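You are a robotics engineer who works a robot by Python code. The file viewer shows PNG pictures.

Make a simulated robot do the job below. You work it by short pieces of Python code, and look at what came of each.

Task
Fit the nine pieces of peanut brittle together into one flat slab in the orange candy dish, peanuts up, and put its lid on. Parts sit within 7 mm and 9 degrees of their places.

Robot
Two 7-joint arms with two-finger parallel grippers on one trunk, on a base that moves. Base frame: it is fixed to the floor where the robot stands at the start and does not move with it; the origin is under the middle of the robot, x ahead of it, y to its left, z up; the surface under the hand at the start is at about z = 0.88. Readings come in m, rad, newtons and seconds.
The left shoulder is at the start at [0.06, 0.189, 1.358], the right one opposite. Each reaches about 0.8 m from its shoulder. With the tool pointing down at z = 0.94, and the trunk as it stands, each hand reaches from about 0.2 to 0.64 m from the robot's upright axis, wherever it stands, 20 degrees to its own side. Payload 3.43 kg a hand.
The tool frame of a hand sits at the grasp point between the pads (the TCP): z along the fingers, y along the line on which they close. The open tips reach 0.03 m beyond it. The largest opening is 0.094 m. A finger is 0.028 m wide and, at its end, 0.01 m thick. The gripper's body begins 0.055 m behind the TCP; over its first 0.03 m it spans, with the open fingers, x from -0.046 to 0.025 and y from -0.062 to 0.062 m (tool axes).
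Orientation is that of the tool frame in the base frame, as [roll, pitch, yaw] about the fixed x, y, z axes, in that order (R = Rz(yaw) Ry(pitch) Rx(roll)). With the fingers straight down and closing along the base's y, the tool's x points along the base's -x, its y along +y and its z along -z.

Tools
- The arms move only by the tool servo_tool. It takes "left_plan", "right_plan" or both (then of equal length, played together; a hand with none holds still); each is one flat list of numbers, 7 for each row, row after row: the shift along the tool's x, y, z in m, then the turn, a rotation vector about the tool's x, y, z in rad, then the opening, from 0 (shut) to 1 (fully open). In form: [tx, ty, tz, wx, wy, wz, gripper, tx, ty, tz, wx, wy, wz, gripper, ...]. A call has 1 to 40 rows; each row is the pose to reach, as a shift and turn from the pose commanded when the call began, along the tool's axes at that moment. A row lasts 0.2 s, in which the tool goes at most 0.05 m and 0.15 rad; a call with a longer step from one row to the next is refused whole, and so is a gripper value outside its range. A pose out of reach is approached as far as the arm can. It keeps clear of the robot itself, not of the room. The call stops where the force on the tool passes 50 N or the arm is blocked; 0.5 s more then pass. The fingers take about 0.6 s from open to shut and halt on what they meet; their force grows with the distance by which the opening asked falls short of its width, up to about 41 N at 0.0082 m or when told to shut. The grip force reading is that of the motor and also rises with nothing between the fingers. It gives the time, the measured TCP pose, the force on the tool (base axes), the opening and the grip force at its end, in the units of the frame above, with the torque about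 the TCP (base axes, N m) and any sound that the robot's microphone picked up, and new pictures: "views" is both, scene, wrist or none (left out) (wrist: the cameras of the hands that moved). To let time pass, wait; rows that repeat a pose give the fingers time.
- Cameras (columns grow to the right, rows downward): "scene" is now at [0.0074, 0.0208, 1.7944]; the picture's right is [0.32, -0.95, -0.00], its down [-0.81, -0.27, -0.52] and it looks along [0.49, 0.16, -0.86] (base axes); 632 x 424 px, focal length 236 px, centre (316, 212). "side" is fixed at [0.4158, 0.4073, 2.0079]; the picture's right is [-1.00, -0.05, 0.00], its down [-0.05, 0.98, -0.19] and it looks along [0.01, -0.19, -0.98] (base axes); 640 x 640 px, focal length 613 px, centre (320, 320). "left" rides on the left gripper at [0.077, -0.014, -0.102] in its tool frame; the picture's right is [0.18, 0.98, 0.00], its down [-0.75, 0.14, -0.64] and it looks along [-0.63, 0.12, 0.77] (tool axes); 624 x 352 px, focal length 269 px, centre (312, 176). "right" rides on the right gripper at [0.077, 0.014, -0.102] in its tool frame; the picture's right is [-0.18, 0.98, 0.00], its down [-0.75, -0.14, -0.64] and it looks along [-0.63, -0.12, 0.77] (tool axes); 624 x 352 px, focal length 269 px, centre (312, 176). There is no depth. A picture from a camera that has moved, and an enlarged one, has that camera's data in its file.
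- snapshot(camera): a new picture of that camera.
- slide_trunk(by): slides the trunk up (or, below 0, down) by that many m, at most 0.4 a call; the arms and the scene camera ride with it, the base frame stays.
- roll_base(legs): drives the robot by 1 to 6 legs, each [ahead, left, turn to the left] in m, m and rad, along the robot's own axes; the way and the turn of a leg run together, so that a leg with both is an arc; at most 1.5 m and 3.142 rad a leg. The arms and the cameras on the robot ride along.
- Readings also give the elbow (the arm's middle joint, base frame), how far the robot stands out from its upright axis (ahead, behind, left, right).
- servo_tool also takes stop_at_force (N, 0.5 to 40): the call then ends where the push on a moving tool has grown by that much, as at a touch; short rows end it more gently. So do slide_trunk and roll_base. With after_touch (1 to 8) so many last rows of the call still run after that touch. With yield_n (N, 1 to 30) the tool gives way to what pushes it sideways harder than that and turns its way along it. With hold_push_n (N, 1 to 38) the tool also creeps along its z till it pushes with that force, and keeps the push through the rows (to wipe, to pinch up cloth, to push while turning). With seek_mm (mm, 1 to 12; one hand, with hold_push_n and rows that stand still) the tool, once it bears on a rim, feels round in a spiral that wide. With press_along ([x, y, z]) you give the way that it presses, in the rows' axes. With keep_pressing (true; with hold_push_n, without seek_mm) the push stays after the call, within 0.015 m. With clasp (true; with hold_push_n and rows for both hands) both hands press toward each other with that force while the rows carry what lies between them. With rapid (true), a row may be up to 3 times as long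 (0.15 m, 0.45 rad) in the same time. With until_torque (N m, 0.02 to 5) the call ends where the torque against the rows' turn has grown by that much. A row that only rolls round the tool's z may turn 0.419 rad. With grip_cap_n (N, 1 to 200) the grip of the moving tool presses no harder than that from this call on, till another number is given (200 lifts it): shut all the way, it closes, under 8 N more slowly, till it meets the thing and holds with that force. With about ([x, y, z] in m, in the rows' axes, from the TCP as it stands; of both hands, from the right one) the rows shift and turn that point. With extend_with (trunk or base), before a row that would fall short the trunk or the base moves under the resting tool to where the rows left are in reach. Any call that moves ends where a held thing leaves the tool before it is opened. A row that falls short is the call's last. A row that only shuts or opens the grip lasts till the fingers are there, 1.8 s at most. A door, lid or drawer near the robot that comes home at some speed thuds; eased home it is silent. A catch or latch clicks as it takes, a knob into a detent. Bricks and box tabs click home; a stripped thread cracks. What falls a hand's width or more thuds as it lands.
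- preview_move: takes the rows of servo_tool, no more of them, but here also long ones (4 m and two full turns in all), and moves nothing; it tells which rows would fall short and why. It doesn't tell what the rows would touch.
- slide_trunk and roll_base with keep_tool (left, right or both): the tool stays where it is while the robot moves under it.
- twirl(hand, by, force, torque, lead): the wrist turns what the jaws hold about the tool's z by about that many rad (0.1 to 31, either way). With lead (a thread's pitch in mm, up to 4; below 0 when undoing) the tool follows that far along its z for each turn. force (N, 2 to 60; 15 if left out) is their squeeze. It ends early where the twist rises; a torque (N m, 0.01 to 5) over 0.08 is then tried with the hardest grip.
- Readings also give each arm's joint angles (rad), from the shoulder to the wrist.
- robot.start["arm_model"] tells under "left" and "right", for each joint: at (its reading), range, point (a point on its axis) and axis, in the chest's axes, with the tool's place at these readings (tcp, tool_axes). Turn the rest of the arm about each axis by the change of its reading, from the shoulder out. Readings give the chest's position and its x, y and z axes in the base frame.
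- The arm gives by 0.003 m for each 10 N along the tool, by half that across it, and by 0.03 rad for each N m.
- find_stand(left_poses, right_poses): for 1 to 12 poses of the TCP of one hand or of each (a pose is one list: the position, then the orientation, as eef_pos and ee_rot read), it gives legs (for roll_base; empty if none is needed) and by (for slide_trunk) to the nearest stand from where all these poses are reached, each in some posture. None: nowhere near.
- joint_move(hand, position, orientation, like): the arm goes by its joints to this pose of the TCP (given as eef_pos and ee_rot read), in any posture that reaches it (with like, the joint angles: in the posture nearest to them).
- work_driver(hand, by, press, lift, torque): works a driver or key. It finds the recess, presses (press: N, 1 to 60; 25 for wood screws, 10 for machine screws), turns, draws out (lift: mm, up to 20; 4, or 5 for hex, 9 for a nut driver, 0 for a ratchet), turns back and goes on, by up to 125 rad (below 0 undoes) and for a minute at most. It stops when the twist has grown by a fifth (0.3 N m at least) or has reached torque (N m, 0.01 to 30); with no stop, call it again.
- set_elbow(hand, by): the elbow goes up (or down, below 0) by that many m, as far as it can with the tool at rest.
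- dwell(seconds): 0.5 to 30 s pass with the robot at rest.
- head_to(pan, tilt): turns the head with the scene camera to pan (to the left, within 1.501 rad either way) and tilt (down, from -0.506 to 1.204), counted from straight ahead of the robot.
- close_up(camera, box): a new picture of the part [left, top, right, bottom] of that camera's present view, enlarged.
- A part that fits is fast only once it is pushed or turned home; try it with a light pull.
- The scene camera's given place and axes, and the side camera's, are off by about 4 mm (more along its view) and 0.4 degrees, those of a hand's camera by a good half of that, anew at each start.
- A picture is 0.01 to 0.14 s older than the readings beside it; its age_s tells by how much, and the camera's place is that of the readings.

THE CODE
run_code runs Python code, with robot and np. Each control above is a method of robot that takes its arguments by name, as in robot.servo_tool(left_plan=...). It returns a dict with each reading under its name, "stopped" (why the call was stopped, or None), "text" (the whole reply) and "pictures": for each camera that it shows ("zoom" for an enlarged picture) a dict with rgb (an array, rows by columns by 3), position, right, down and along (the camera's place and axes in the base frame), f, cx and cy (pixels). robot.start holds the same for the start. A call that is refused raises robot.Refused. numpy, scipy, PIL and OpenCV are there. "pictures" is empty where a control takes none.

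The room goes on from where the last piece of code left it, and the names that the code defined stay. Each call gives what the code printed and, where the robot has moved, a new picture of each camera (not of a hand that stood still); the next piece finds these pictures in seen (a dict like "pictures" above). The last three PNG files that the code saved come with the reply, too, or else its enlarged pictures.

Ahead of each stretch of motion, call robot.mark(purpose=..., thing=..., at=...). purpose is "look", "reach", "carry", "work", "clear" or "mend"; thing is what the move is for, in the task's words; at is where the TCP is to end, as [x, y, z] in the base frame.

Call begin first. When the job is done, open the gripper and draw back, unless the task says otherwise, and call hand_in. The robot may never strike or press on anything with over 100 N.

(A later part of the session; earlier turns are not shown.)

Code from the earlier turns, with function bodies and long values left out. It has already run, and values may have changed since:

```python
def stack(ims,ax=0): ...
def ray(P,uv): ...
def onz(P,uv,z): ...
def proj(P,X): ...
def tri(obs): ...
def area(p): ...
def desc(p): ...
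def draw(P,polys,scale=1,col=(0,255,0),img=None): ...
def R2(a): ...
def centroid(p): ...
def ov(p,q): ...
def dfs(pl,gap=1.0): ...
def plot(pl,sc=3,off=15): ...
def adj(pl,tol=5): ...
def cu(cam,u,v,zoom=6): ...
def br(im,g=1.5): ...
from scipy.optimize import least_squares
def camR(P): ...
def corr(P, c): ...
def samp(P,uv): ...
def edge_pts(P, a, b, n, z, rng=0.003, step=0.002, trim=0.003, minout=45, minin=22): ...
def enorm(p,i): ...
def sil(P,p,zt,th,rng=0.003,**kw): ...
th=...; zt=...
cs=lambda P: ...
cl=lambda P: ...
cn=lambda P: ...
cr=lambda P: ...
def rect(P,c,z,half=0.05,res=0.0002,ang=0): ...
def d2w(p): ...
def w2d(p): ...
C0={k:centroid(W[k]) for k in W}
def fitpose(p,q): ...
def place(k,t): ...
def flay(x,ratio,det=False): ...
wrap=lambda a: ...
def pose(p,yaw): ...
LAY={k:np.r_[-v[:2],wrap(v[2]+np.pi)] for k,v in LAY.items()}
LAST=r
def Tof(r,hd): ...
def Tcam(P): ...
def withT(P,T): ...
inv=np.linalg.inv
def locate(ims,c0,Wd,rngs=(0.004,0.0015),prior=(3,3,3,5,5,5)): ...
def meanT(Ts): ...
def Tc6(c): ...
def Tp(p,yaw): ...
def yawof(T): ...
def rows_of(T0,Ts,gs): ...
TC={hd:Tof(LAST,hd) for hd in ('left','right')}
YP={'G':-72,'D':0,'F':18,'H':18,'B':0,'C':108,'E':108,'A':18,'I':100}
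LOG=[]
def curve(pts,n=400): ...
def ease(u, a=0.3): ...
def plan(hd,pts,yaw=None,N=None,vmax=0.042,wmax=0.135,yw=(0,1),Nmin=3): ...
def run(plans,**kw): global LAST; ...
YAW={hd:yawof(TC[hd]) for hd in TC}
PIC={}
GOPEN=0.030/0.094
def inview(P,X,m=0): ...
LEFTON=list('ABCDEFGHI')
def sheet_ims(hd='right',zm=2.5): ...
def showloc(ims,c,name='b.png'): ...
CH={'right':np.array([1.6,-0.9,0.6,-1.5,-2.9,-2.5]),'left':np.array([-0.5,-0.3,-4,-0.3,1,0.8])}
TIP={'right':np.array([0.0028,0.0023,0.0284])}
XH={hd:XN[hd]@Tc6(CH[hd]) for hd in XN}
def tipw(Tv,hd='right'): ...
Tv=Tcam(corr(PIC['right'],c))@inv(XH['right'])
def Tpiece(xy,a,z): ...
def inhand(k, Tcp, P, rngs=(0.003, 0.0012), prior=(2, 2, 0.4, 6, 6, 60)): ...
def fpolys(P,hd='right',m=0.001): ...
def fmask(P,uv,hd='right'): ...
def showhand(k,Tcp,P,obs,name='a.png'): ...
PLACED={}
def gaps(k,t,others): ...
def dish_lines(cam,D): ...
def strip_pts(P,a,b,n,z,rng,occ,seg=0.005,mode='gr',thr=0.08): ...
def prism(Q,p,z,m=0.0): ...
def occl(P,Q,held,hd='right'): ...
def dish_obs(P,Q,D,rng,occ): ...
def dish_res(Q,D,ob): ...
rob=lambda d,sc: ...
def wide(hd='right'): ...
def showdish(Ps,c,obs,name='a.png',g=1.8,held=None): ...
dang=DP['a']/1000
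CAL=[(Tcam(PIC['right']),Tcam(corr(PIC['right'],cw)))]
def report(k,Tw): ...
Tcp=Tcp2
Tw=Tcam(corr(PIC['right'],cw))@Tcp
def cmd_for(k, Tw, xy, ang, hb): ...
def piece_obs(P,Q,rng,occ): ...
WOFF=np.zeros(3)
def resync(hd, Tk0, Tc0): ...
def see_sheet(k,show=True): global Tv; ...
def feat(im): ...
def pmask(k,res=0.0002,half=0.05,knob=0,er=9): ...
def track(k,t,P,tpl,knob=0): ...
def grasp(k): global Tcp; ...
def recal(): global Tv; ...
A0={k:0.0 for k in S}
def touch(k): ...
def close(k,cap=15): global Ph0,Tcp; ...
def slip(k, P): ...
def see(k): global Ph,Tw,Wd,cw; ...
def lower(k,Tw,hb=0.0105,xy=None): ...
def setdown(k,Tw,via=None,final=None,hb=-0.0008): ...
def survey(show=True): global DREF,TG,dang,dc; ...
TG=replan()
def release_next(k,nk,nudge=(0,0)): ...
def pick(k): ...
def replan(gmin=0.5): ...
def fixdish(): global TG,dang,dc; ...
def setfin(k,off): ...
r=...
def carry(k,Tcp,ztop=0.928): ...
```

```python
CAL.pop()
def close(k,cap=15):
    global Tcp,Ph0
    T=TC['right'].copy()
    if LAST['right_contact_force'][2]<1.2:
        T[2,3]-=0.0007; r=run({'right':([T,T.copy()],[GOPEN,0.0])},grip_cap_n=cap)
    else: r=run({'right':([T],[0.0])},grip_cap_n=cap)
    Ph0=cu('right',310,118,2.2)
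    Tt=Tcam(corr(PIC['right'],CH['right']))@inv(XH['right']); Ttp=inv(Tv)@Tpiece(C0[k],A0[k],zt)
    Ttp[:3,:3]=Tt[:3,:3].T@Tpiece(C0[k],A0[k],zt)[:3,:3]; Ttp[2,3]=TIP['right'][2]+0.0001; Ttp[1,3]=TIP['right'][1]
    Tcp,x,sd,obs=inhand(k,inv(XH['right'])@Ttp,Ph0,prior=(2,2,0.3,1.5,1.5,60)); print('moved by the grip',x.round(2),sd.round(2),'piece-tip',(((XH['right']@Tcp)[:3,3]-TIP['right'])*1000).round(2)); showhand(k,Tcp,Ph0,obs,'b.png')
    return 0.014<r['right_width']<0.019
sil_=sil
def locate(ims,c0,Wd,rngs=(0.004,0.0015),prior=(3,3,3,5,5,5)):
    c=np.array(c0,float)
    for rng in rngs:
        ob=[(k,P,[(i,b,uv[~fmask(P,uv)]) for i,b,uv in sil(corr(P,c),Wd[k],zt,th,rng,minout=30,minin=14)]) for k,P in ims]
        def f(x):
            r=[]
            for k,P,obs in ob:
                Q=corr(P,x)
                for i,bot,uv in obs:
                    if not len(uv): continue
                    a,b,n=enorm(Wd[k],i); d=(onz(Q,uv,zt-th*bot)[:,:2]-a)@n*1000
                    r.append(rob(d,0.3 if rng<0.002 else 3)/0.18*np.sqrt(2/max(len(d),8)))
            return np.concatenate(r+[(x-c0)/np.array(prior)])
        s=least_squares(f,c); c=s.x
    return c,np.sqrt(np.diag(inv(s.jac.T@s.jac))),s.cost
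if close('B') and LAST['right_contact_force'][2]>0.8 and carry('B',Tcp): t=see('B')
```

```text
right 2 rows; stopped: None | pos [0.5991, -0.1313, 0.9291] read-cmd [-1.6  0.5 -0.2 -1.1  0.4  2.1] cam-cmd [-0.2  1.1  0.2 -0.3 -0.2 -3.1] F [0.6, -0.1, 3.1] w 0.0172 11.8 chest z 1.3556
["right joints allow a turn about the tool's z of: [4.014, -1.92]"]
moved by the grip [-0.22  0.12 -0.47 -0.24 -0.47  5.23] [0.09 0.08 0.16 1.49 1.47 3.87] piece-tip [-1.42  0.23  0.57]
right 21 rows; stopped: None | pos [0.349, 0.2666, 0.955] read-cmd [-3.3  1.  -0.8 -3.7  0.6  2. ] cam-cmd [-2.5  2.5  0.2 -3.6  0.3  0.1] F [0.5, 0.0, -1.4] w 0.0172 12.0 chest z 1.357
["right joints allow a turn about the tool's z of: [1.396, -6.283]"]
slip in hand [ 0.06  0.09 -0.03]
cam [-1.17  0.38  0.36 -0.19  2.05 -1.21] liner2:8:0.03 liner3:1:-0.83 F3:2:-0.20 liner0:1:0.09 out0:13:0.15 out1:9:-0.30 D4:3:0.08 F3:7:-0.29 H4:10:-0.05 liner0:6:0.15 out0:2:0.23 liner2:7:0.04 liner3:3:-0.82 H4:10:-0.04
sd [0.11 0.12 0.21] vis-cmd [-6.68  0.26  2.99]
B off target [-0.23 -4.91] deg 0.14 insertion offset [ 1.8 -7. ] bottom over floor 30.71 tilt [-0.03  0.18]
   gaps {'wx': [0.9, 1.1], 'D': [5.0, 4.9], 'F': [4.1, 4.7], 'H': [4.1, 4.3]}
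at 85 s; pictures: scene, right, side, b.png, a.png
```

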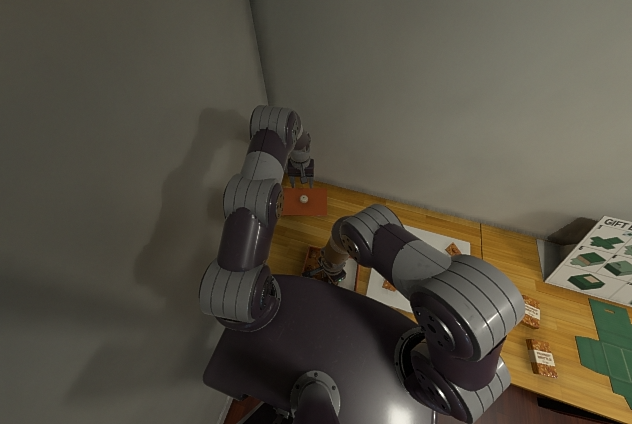

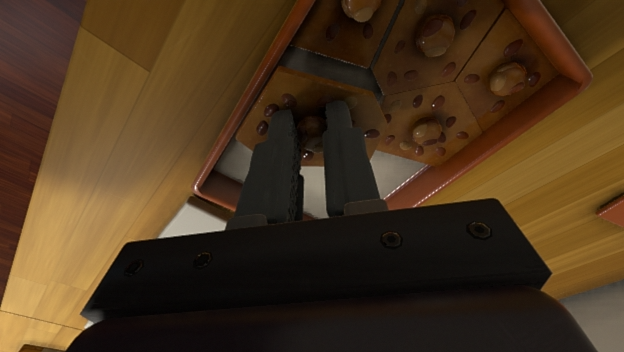

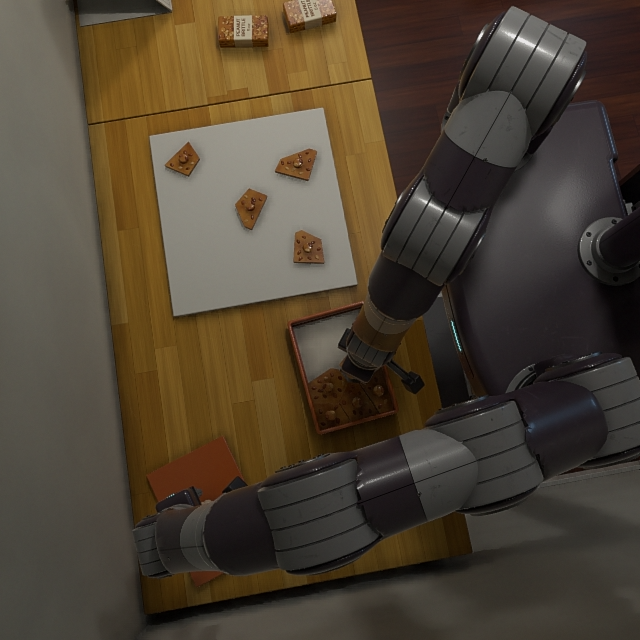

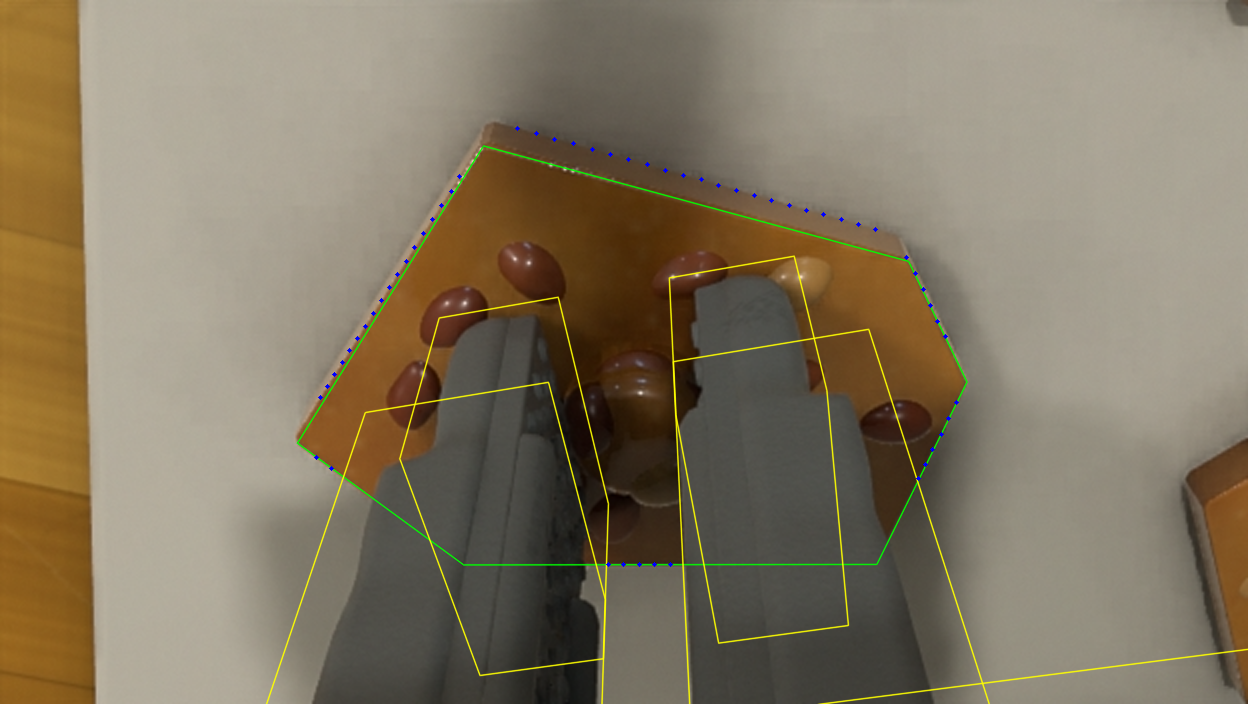

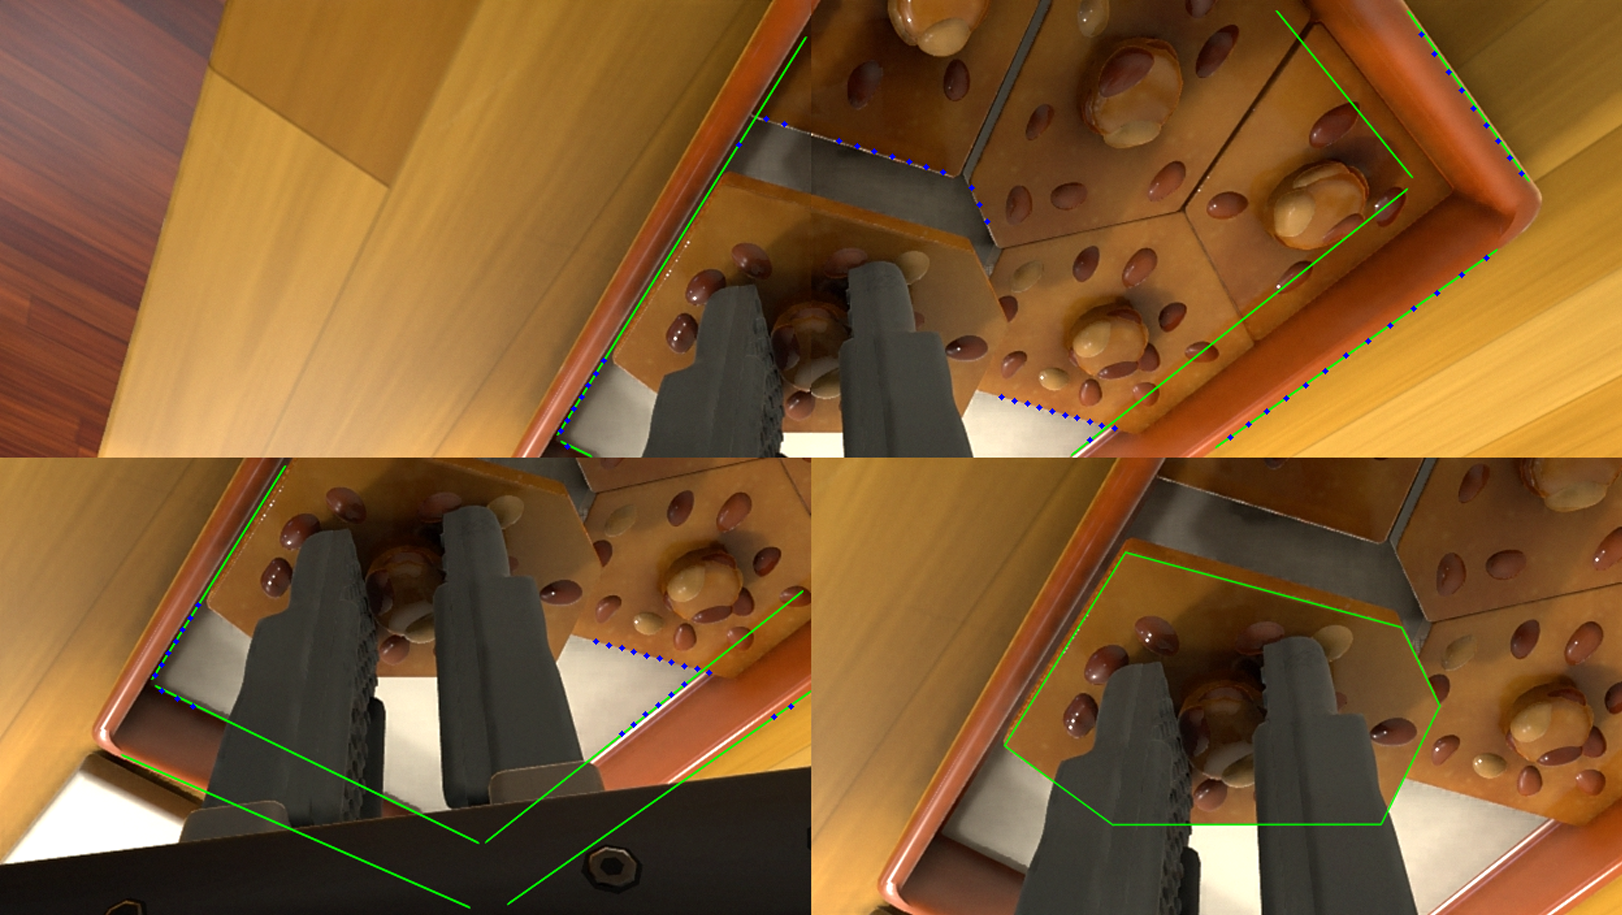

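```python
r=lower('B',Tw,0.003); t=see('B')
if not r['stopped']: r=setdown('B',Tw); t=see('B')
```

```text
right 5 rows; stopped: None | pos [0.3509, 0.2655, 0.9268] read-cmd [-3.9  1.3 -1.3 -5.5  1.5  4.4] cam-cmd [-2.   1.  -0.6 -6.4  0.6  3.7] F [-0.1, 0.4, 0.2] w 0.0172 12.3 chest z 1.357
["right joints allow a turn about the tool's z of: [1.396, -6.283]"]
slip in hand [0.07 0.09 0.  ]
cam [-0.72  0.47  0.05  1.27  0.9   3.36] liner2:6:0.03 out0:7:-0.00 out1:2:-0.86 F3:5:-0.28 H4:1:-0.11 liner2:10:0.00 liner3:3:-0.10 H4:10:-0.06
sd [0.11 0.15 0.14] vis-cmd [-6.26 -0.78  2.4 ]
B off target [ 1.87 -8.12] deg -0.04 insertion offset [ 1.8 -7. ] bottom over floor 2.41 tilt [-0.01  0.2 ]
   gaps {'wx': [3.1, 3.1], 'D': [7.2, 7.1], 'F': [8.0, 8.4], 'H': [3.4, 3.5]}
right 3 rows; stopped: None | pos [0.3481, 0.2723, 0.9236] read-cmd [-2.4  0.9 -1.3 -3.7  0.6  3.8] cam-cmd [-2.   1.5 -0.1 -5.1  0.7  1.2] F [-0.1, -2.2, -0.5] w 0.0172 11.7 chest z 1.357
["right joints allow a turn about the tool's z of: [1.396, -6.283]"]
slip in hand [0.07 0.1  0.01]
cam [-0.17  0.28 -0.52  0.    0.32  0.58] liner2:6:0.01 out0:6:0.00 out1:8:-0.02 liner2:11:-0.01 liner3:3:-0.02 H4:1:-0.69
sd [0.09 0.16 0.11] vis-cmd [-6.3   0.27  3.26]
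B off target [0.29 1.01] deg -0.05 insertion offset [ 1.8 -7. ] bottom over floor 0.05 tilt [0.01 0.27]
   gaps {'wx': [1.5, 1.5], 'D': [-0.6, -0.7], 'F': [-1.1, -0.7], 'H': [1.5, 1.6]}
at 88 s; pictures: scene, right, side, a.png
```

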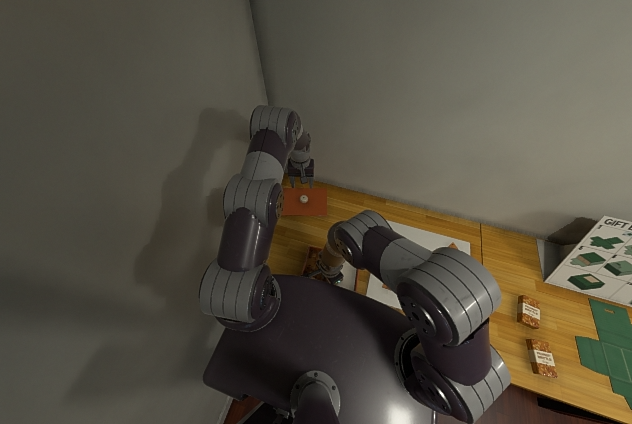

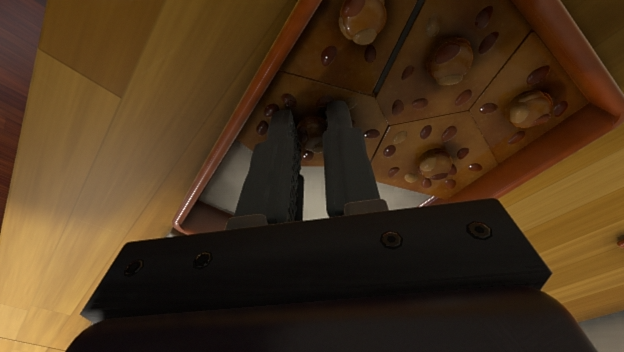

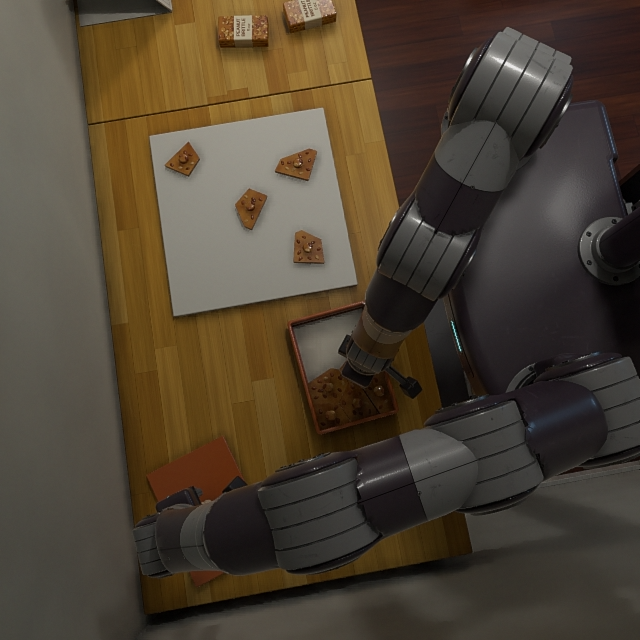

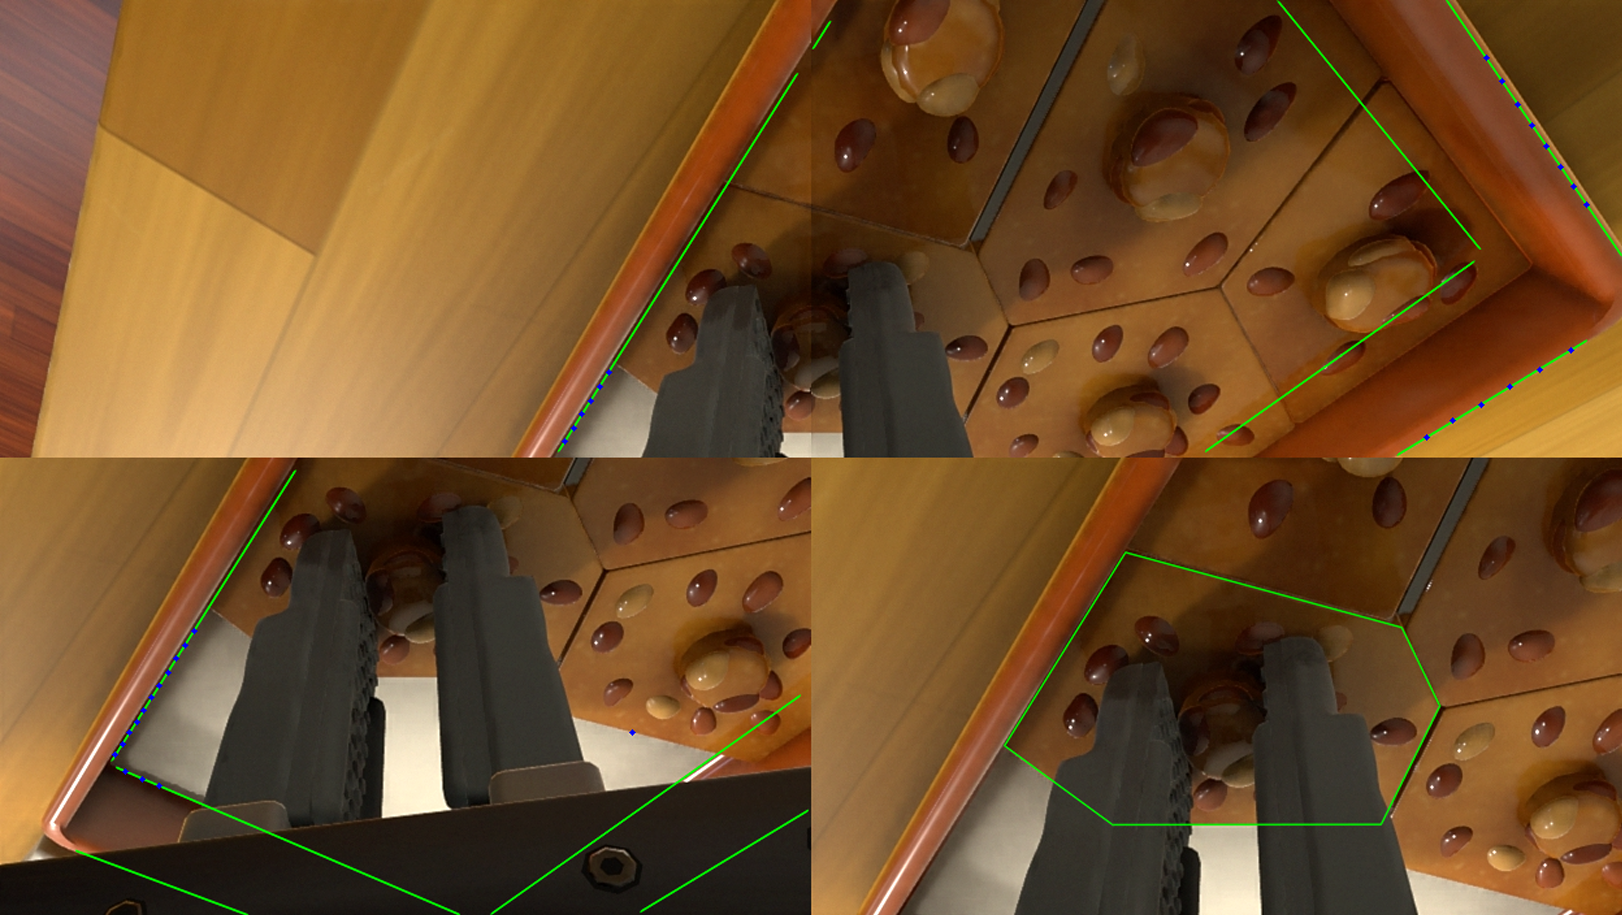

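```python
import itertools
PLACED['B']=t.copy()+[0,-0.3,0]; res=[]
for pm in itertools.permutations('CEAI'):
    ORDER=list('GDFHB')+list(pm); tg=replan(0.35); res.append((min(v[2] for v in tg.values()),''.join(pm),[round(float(v[2]),2) for v in tg.values()]))
for x in sorted(res,reverse=True): print(x)
ORDER=list('GDFHBCEAI'); del PLACED['B']
```

```text
(np.float64(1.4340725964736036), 'AICE', [2.4, 2.4, 2.19, 1.43])
(np.float64(1.43090884149689), 'ICAE', [2.4, 1.45, 1.43, 1.43])
(np.float64(1.4309088283994762), 'ICEA', [2.4, 1.45, 1.43, 1.43])
(np.float64(1.4309087600239996), 'IACE', [2.4, 1.43, 1.45, 1.43])
(np.float64(1.4296633032611825), 'ECAI', [2.4, 1.43, 2.02, 2.4])
(np.float64(1.4296633032611796), 'AECI', [2.4, 2.4, 1.43, 2.4])
(np.float64(1.4296633032611794), 'EACI', [2.4, 2.02, 1.43, 2.4])
(np.float64(1.4296633032611763), 'AEIC', [2.4, 2.4, 2.4, 1.43])
(np.float64(1.4296633032611759), 'ECIA', [2.4, 1.43, 2.4, 2.02])
(np.float64(1.4296633032611759), 'EAIC', [2.4, 2.02, 2.4, 1.43])
(np.float64(1.421329244011817), 'AIEC', [2.4, 2.4, 2.21, 1.42])
(np.float64(1.3735452834337474), 'EICA', [2.4, 2.4, 1.37, 1.5])
(np.float64(1.3735452705504902), 'EIAC', [2.4, 2.4, 1.5, 1.37])
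(np.float64(1.3722011129724239), 'IAEC', [2.4, 1.51, 2.29, 1.37])
(np.float64(1.3716394614372427), 'IECA', [2.4, 2.29, 1.37, 1.51])
(np.float64(1.3716394339957332), 'IEAC', [2.4, 2.29, 1.51, 1.37])
(np.float64(1.3605093729047024), 'CIEA', [2.32, 2.4, 1.36, 2.23])
(np.float64(1.3446857498459948), 'CIAE', [2.32, 2.4, 2.4, 1.34])
(np.float64(1.3433225641292184), 'CEIA', [2.32, 1.34, 2.4, 2.11])
(np.float64(1.3393080864646811), 'CAIE', [2.32, 2.4, 2.4, 1.34])
(np.float64(1.3393080770569203), 'ACIE', [2.4, 2.32, 2.4, 1.34])
(np.float64(1.339198506804227), 'CAEI', [2.32, 2.4, 1.34, 2.4])
(np.float64(1.3391984711833547), 'ACEI', [2.4, 2.32, 1.34, 2.4])
(np.float64(1.337335564673646), 'CEAI', [2.32, 1.34, 2.11, 2.4])
at 88 s; pictures: none, as the robot has not moved
```

```python
ORDER=list('GDFHBAECI'); replan.__defaults__=(0.3,)
if release_next('B','A'): see_sheet('A',False); survey(); fixdish()
```

```text
right 1 rows; stopped: None | pos [0.3486, 0.2744, 0.9232] read-cmd [-1.9  3.  -1.7 -5.5  1.5  3.8] cam-cmd [-2.4  2.1 -0.5 -5.8  0.4  2.2] F [-0.1, 0.3, 0.1] w 0.0241 0.1 chest z 1.357
["right joints allow a turn about the tool's z of: [1.396, -6.283]"]
right 18 rows; stopped: None | pos [0.7021, -0.1029, 0.9488] read-cmd [-2.8  2.9 -1.1  0.7 -3.2  1.1] cam-cmd [-2.6  3.8 -1.1 -0.8 -3.4 -0. ] F [-0.2, 0.7, 0.0] w 0.0299 0.1 chest z 1.3561
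["right joints allow a turn about the tool's z of: [2.443, -3.491]"]
['A'] [-1.35 -2.   -1.21  0.54 -0.34 -0.12] 2.5 tip-knob [-5.08  4.68 18.5 ] vis-cmd [-9.26  3.61  1.28]
dish moved since start [0.04 0.08] -0.0
  G change [-0.07 -0.06 -0.01] off even layout [0.52 0.69 0.18]
  D change [ 0.16  0.51 -0.1 ] off even layout [ 1.24  0.7  -0.02]
  F change [-0.51  0.96  0.32] off even layout [-0.49  0.89 -0.15]
  H change [-0.07 -0.06 -0.  ] off even layout [0.98 1.72 0.15]
 texture [-0.06 -0.65 -0.25]
  B change [ 0.01 -0.72 -0.18] off even layout [ 0.4   1.99 -0.23]
  gaps B {'wx': [1.5, 1.4], 'D': [0.6, 0.5], 'F': [0.8, 0.8], 'H': [1.7, 1.8]}
  plan {'A': 2.4, 'E': 2.4, 'C': 1.45, 'I': 2.4}
A [0.8 2.5] [-2.1 -2.7] 2.4
E [ 0.7 -0.9] [-2.1  2.1] 2.4
C [-0.6 -0.8] [1.1 2.7] 1.45
I [0.1 0.2] [0.1 0.2] 2.4
at 93 s; pictures: scene, right, side, c.png
```

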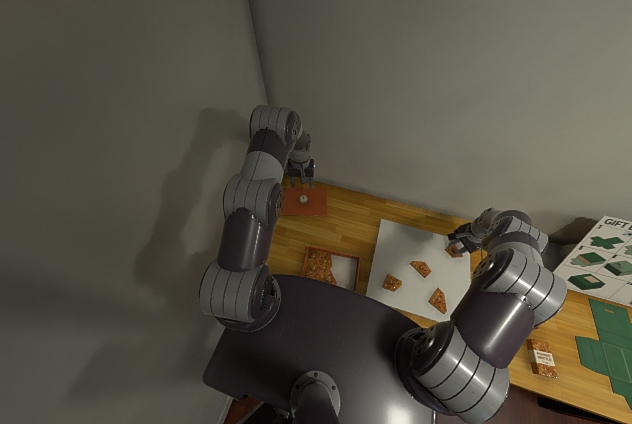

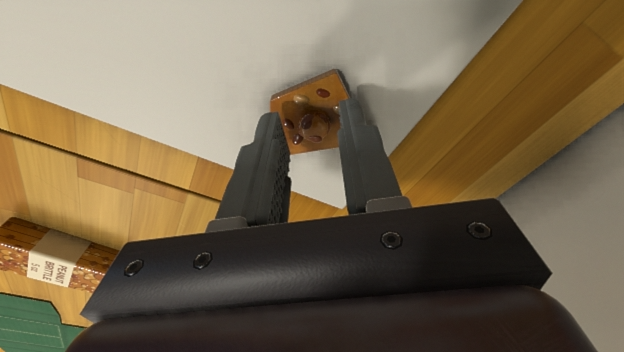

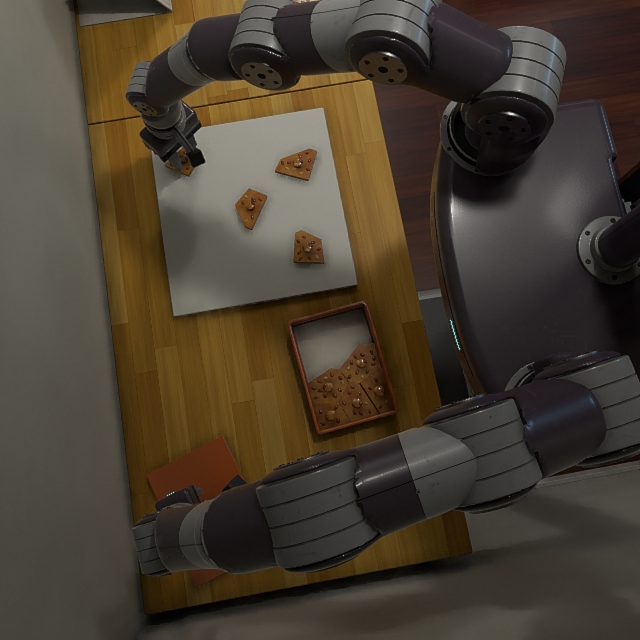

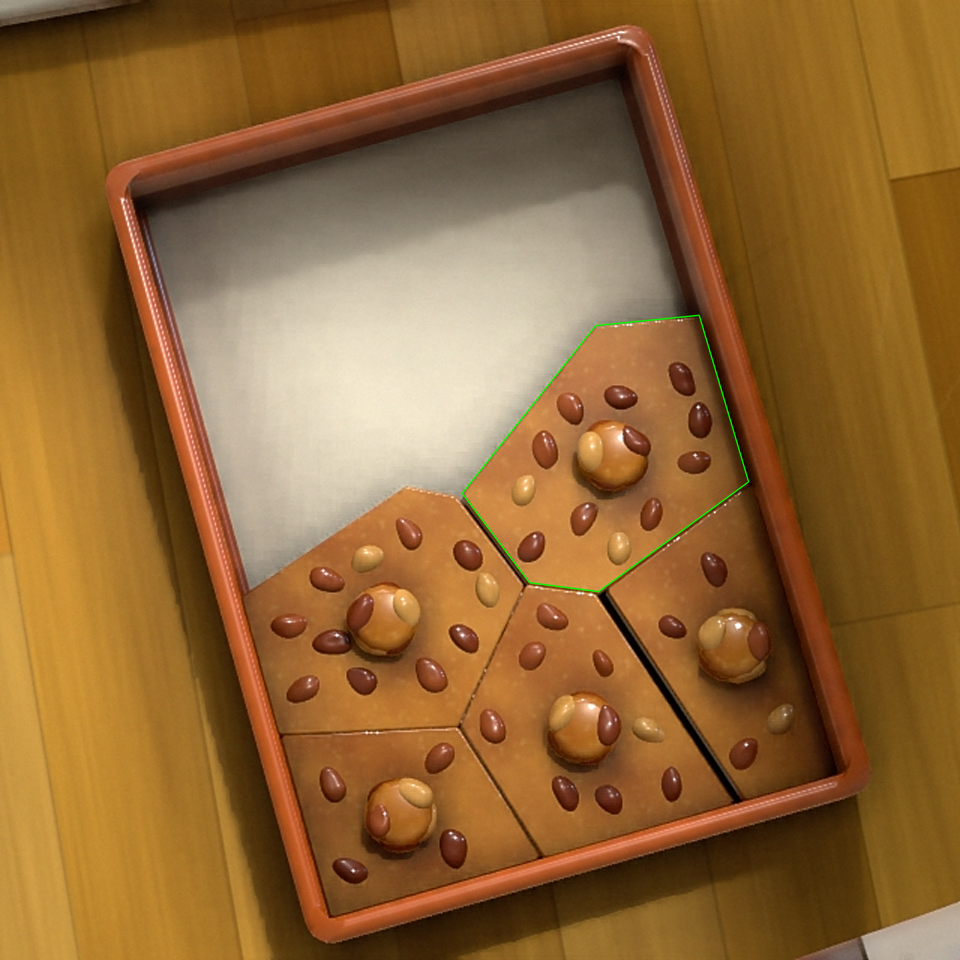

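```python
def rebase(n=4):
    L=[l for l in LOG if l[0]=='right'][-n:]
    d=np.mean([(l[2][:3,3]+l[3][:3,3])/2-l[1][:3,3] for l in L if not l[4]],0); TC['right'][:3,3]+=d; print('rebase',d*1000)
    for l in LOG:
        if l[0]=='right': l[1][:3,3]+=d
rebase()
setfin('A',[0.6,2.4]); TG['A']=(TG['A'][0],np.array([-2.8,-4.0]),3)
def pick(k):
    recal(); r=touch(k); e=(tipw(Tv)-np.r_[C0[k],zt])*1000
    felt=r['stopped'] or r['right_contact_force'][2]>1.2
    if np.hypot(*e[:2])>2.5 or not -1.5<e[2]<(1.3 if felt else 0.5): print('check grasp'); return False
    return close(k) and ((XH['right']@Tcp)[2,3]-TIP['right'][2])<0.0009
if pick('A') and carry('A',Tcp): t=see('A')
```

```text
rebase [-2.511   2.0707 -0.9545]
final gaps {'wx': [0.5, 0.5], 'H': [0.7, 0.5]}
CH [ 0.33  1.09  4.49 -2.97 -2.94 -1.95] WOFF [-4.25 -0.96  2.76] TIP [-1.11  0.29 29.99] rms [1.02 0.91 0.8  1.09 1.11 1.15]
right 8 rows; stopped: stopped in row 8 (right hand): the force on the tool changed by as much as was asked; the commanded pose now lies on the row's line, as far along as the tool got | pos [0.7086, -0.1087, 0.9294] read-cmd [ 1.2 -0.3  1.4  2.  -1.6  1.1] cam-cmd [ 1.1  0.9  2.  -1.1 -2.4  1.3] F [-0.6, 0.1, 0.9] w 0.0299 0.1 chest z 1.3561
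["right joints allow a turn about the tool's z of: [2.443, -3.491]", "stopped in row 8 (right hand): the force on the tool changed by as much as was asked; the commanded pose now lies on the row's line, as far along as the tool got"]
['A'] [-0.41 -1.96 -1.21  0.44 -0.07 -0.04] 2.1 tip-knob [ 1.67 -0.24 -0.28] vis-cmd [-6.13  2.26  2.25]
right 2 rows; stopped: None | pos [0.7088, -0.1084, 0.9295] read-cmd [ 0.2  0.8  0.1 -0.5  0.4  0.1] cam-cmd [ 0.6  2.3  1.5 -3.4  1.4 -0.4] F [-0.4, -1.5, 2.5] w 0.0174 11.7 chest z 1.3561
["right joints allow a turn about the tool's z of: [2.443, -3.491]"]
moved by the grip [ 0.71 -0.33 -0.06  0.06  0.05 -0.93] [0.09 0.19 0.25 1.49 1.49 7.16] piece-tip [0.68 0.2  0.16]
right 21 rows; stopped: None | pos [0.4362, 0.2697, 0.9548] read-cmd [-1.   1.1 -0.6 -6.6 -1.1 -2.1] cam-cmd [ 0.3  1.6 -0.1 -4.1  0.7 -2.4] F [-0.3, -0.2, -0.2] w 0.0174 12.8 chest z 1.3554
["right joints allow a turn about the tool's z of: [2.443, -3.491]"]
slip in hand [0.02 0.03 0.01]
cam [-2.31 -0.07 -0.52  2.32  1.42  6.9 ] liner0:3:-0.20 liner3:16:-0.05 out3:17:-0.01 out0:16:-0.02 out1:9:-0.10 H3:2:-0.72 H4:6:-0.12 B0:2:-0.18 liner0:3:-0.19 out0:10:-0.15 liner3:8:-0.06 out3:10:-0.00 H4:1:-0.21
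sd [0.11 0.11 0.09] vis-cmd [-4.44 -1.46  2.86]
A off target [-3.13 -4.41] deg -0.39 insertion offset [-2.8 -4. ] bottom over floor 30.6 tilt [ 0.34 -0.24]
   gaps {'wx': [3.9, 3.4], 'H': [4.2, 3.6]}
at 103 s; pictures: scene, right, side, b.png, a.png
```

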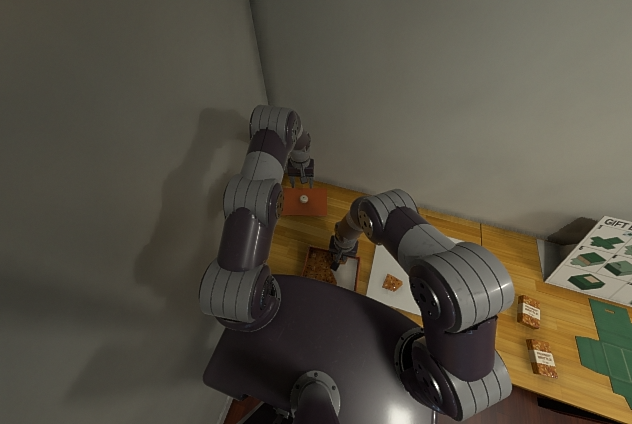

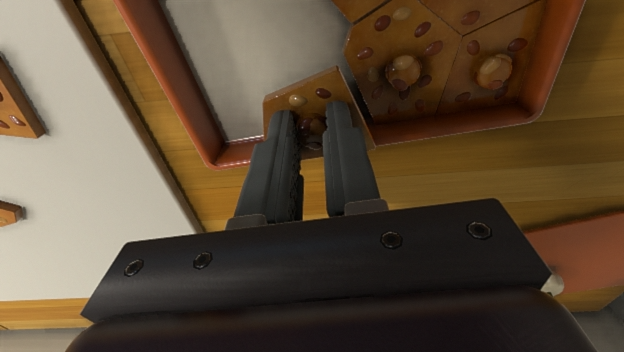

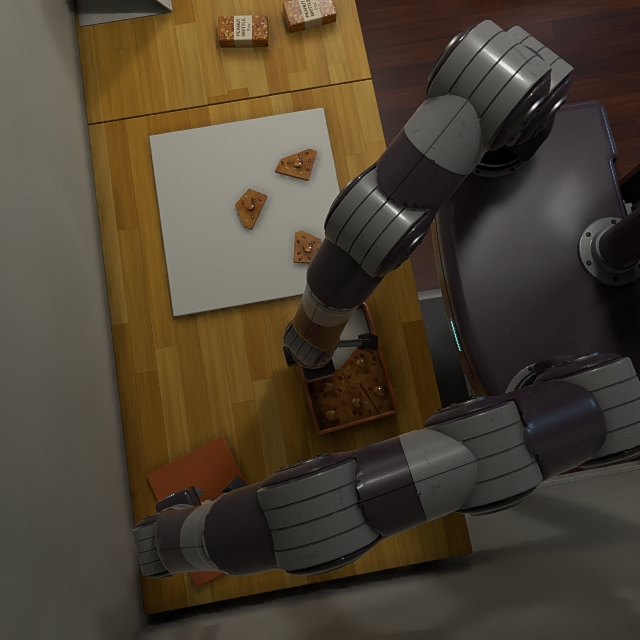

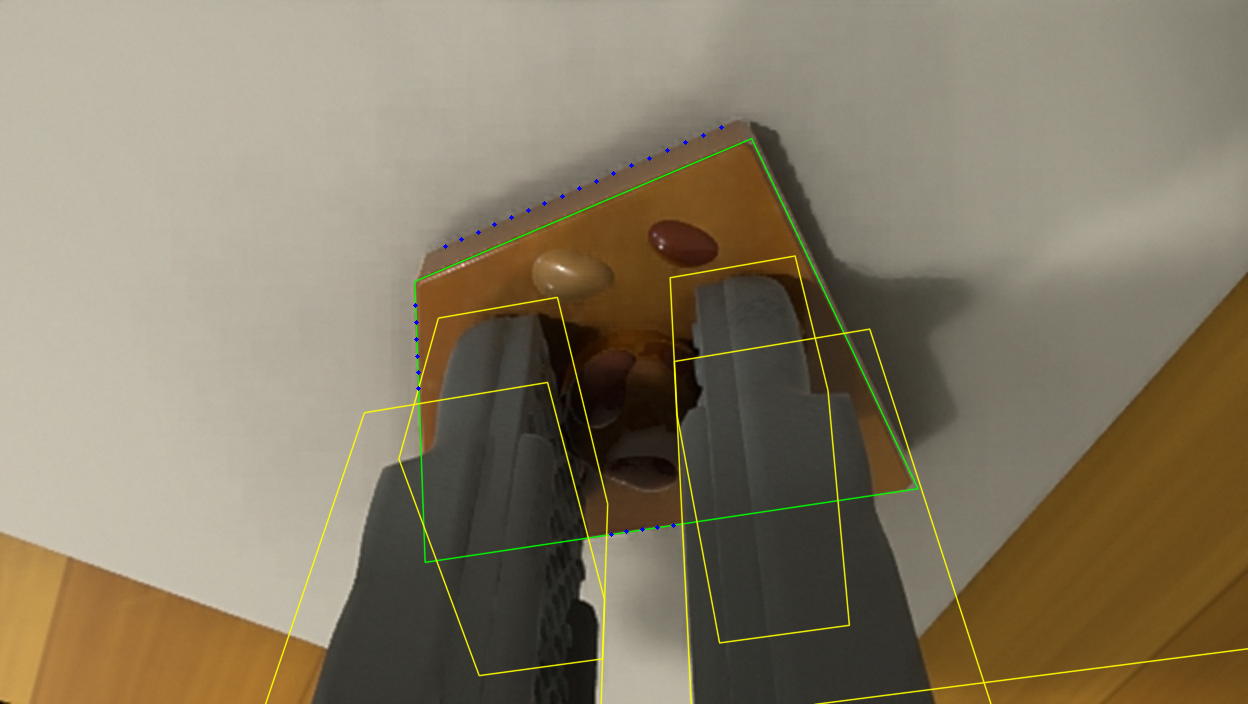

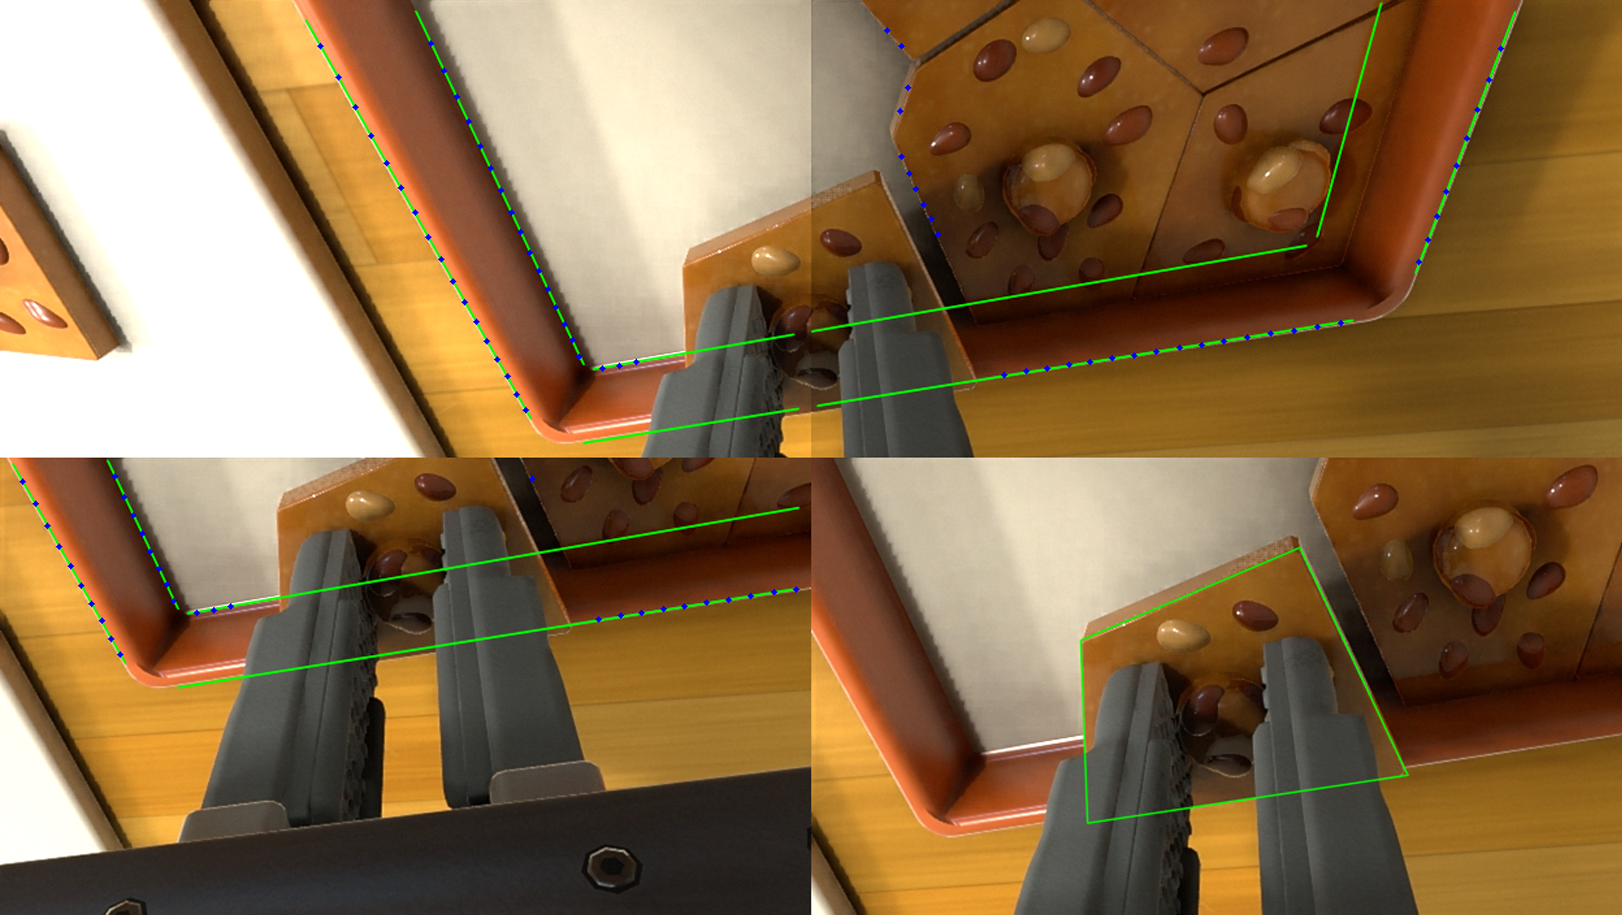

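```python
r=lower('A',Tw,0.003); t=see('A')
if not r['stopped']: r=setdown('A',Tw); t=see('A')
```

```text
right 5 rows; stopped: None | pos [0.4355, 0.2698, 0.9281] read-cmd [-1.9  0.7  0.3 -7.5 -1.4 -2.9] cam-cmd [-0.5  0.6  0.8 -6.5  1.  -1.9] F [0.1, 0.0, -1.2] w 0.0174 12.8 chest z 1.3554
["right joints allow a turn about the tool's z of: [2.443, -3.491]"]
slip in hand [ 0.02 -0.03  0.08]
cam [-0.72  0.38 -0.24 -0.68  0.75  0.38] liner0:1:0.11 liner3:17:-0.08 out3:16:-0.03 out0:16:0.01 out1:7:-0.03 B0:3:-0.21 out0:11:0.04 liner3:10:-0.05 out3:5:-0.09 H4:1:0.68
sd [0.1  0.11 0.08] vis-cmd [-4.51 -1.08  4.  ]
A off target [-2.75 -3.62] deg 0.29 insertion offset [-2.8 -4. ] bottom over floor 4.14 tilt [0.15 0.15]
   gaps {'wx': [3.1, 3.4], 'H': [3.1, 3.2]}
right 3 rows; stopped: None | pos [0.4377, 0.2735, 0.9244] read-cmd [-1.2  0.1  1.5 -6.9 -3.3  2.2] cam-cmd [-1.3  0.8  0.6 -4.6 -0.6  1.5] F [0.0, 1.7, 2.9] w 0.0174 12.2 chest z 1.3555
["right joints allow a turn about the tool's z of: [2.443, -3.491]"]
slip in hand [ 0.02 -0.04  0.02]
cam [-1.86  1.66 -0.59  2.97  1.38  5.8 ] liner0:4:-0.15 liner3:17:-0.03 out3:15:-0.12 out0:14:-0.02 out1:6:-0.01 B0:3:-0.42 liner0:4:-0.15 out0:9:-0.33 liner3:10:-0.11 out3:3:0.00
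sd [0.1  0.11 0.09] vis-cmd [-4.85 -1.72  4.7 ]
A off target [-0.52 -0.5 ] deg -0.02 insertion offset [-2.8 -4. ] bottom over floor -0.1 tilt [ 0.29 -0.16]
   gaps {'wx': [1.0, 1.0], 'H': [1.0, 0.8]}
at 106 s; pictures: scene, right, side, a.png
```

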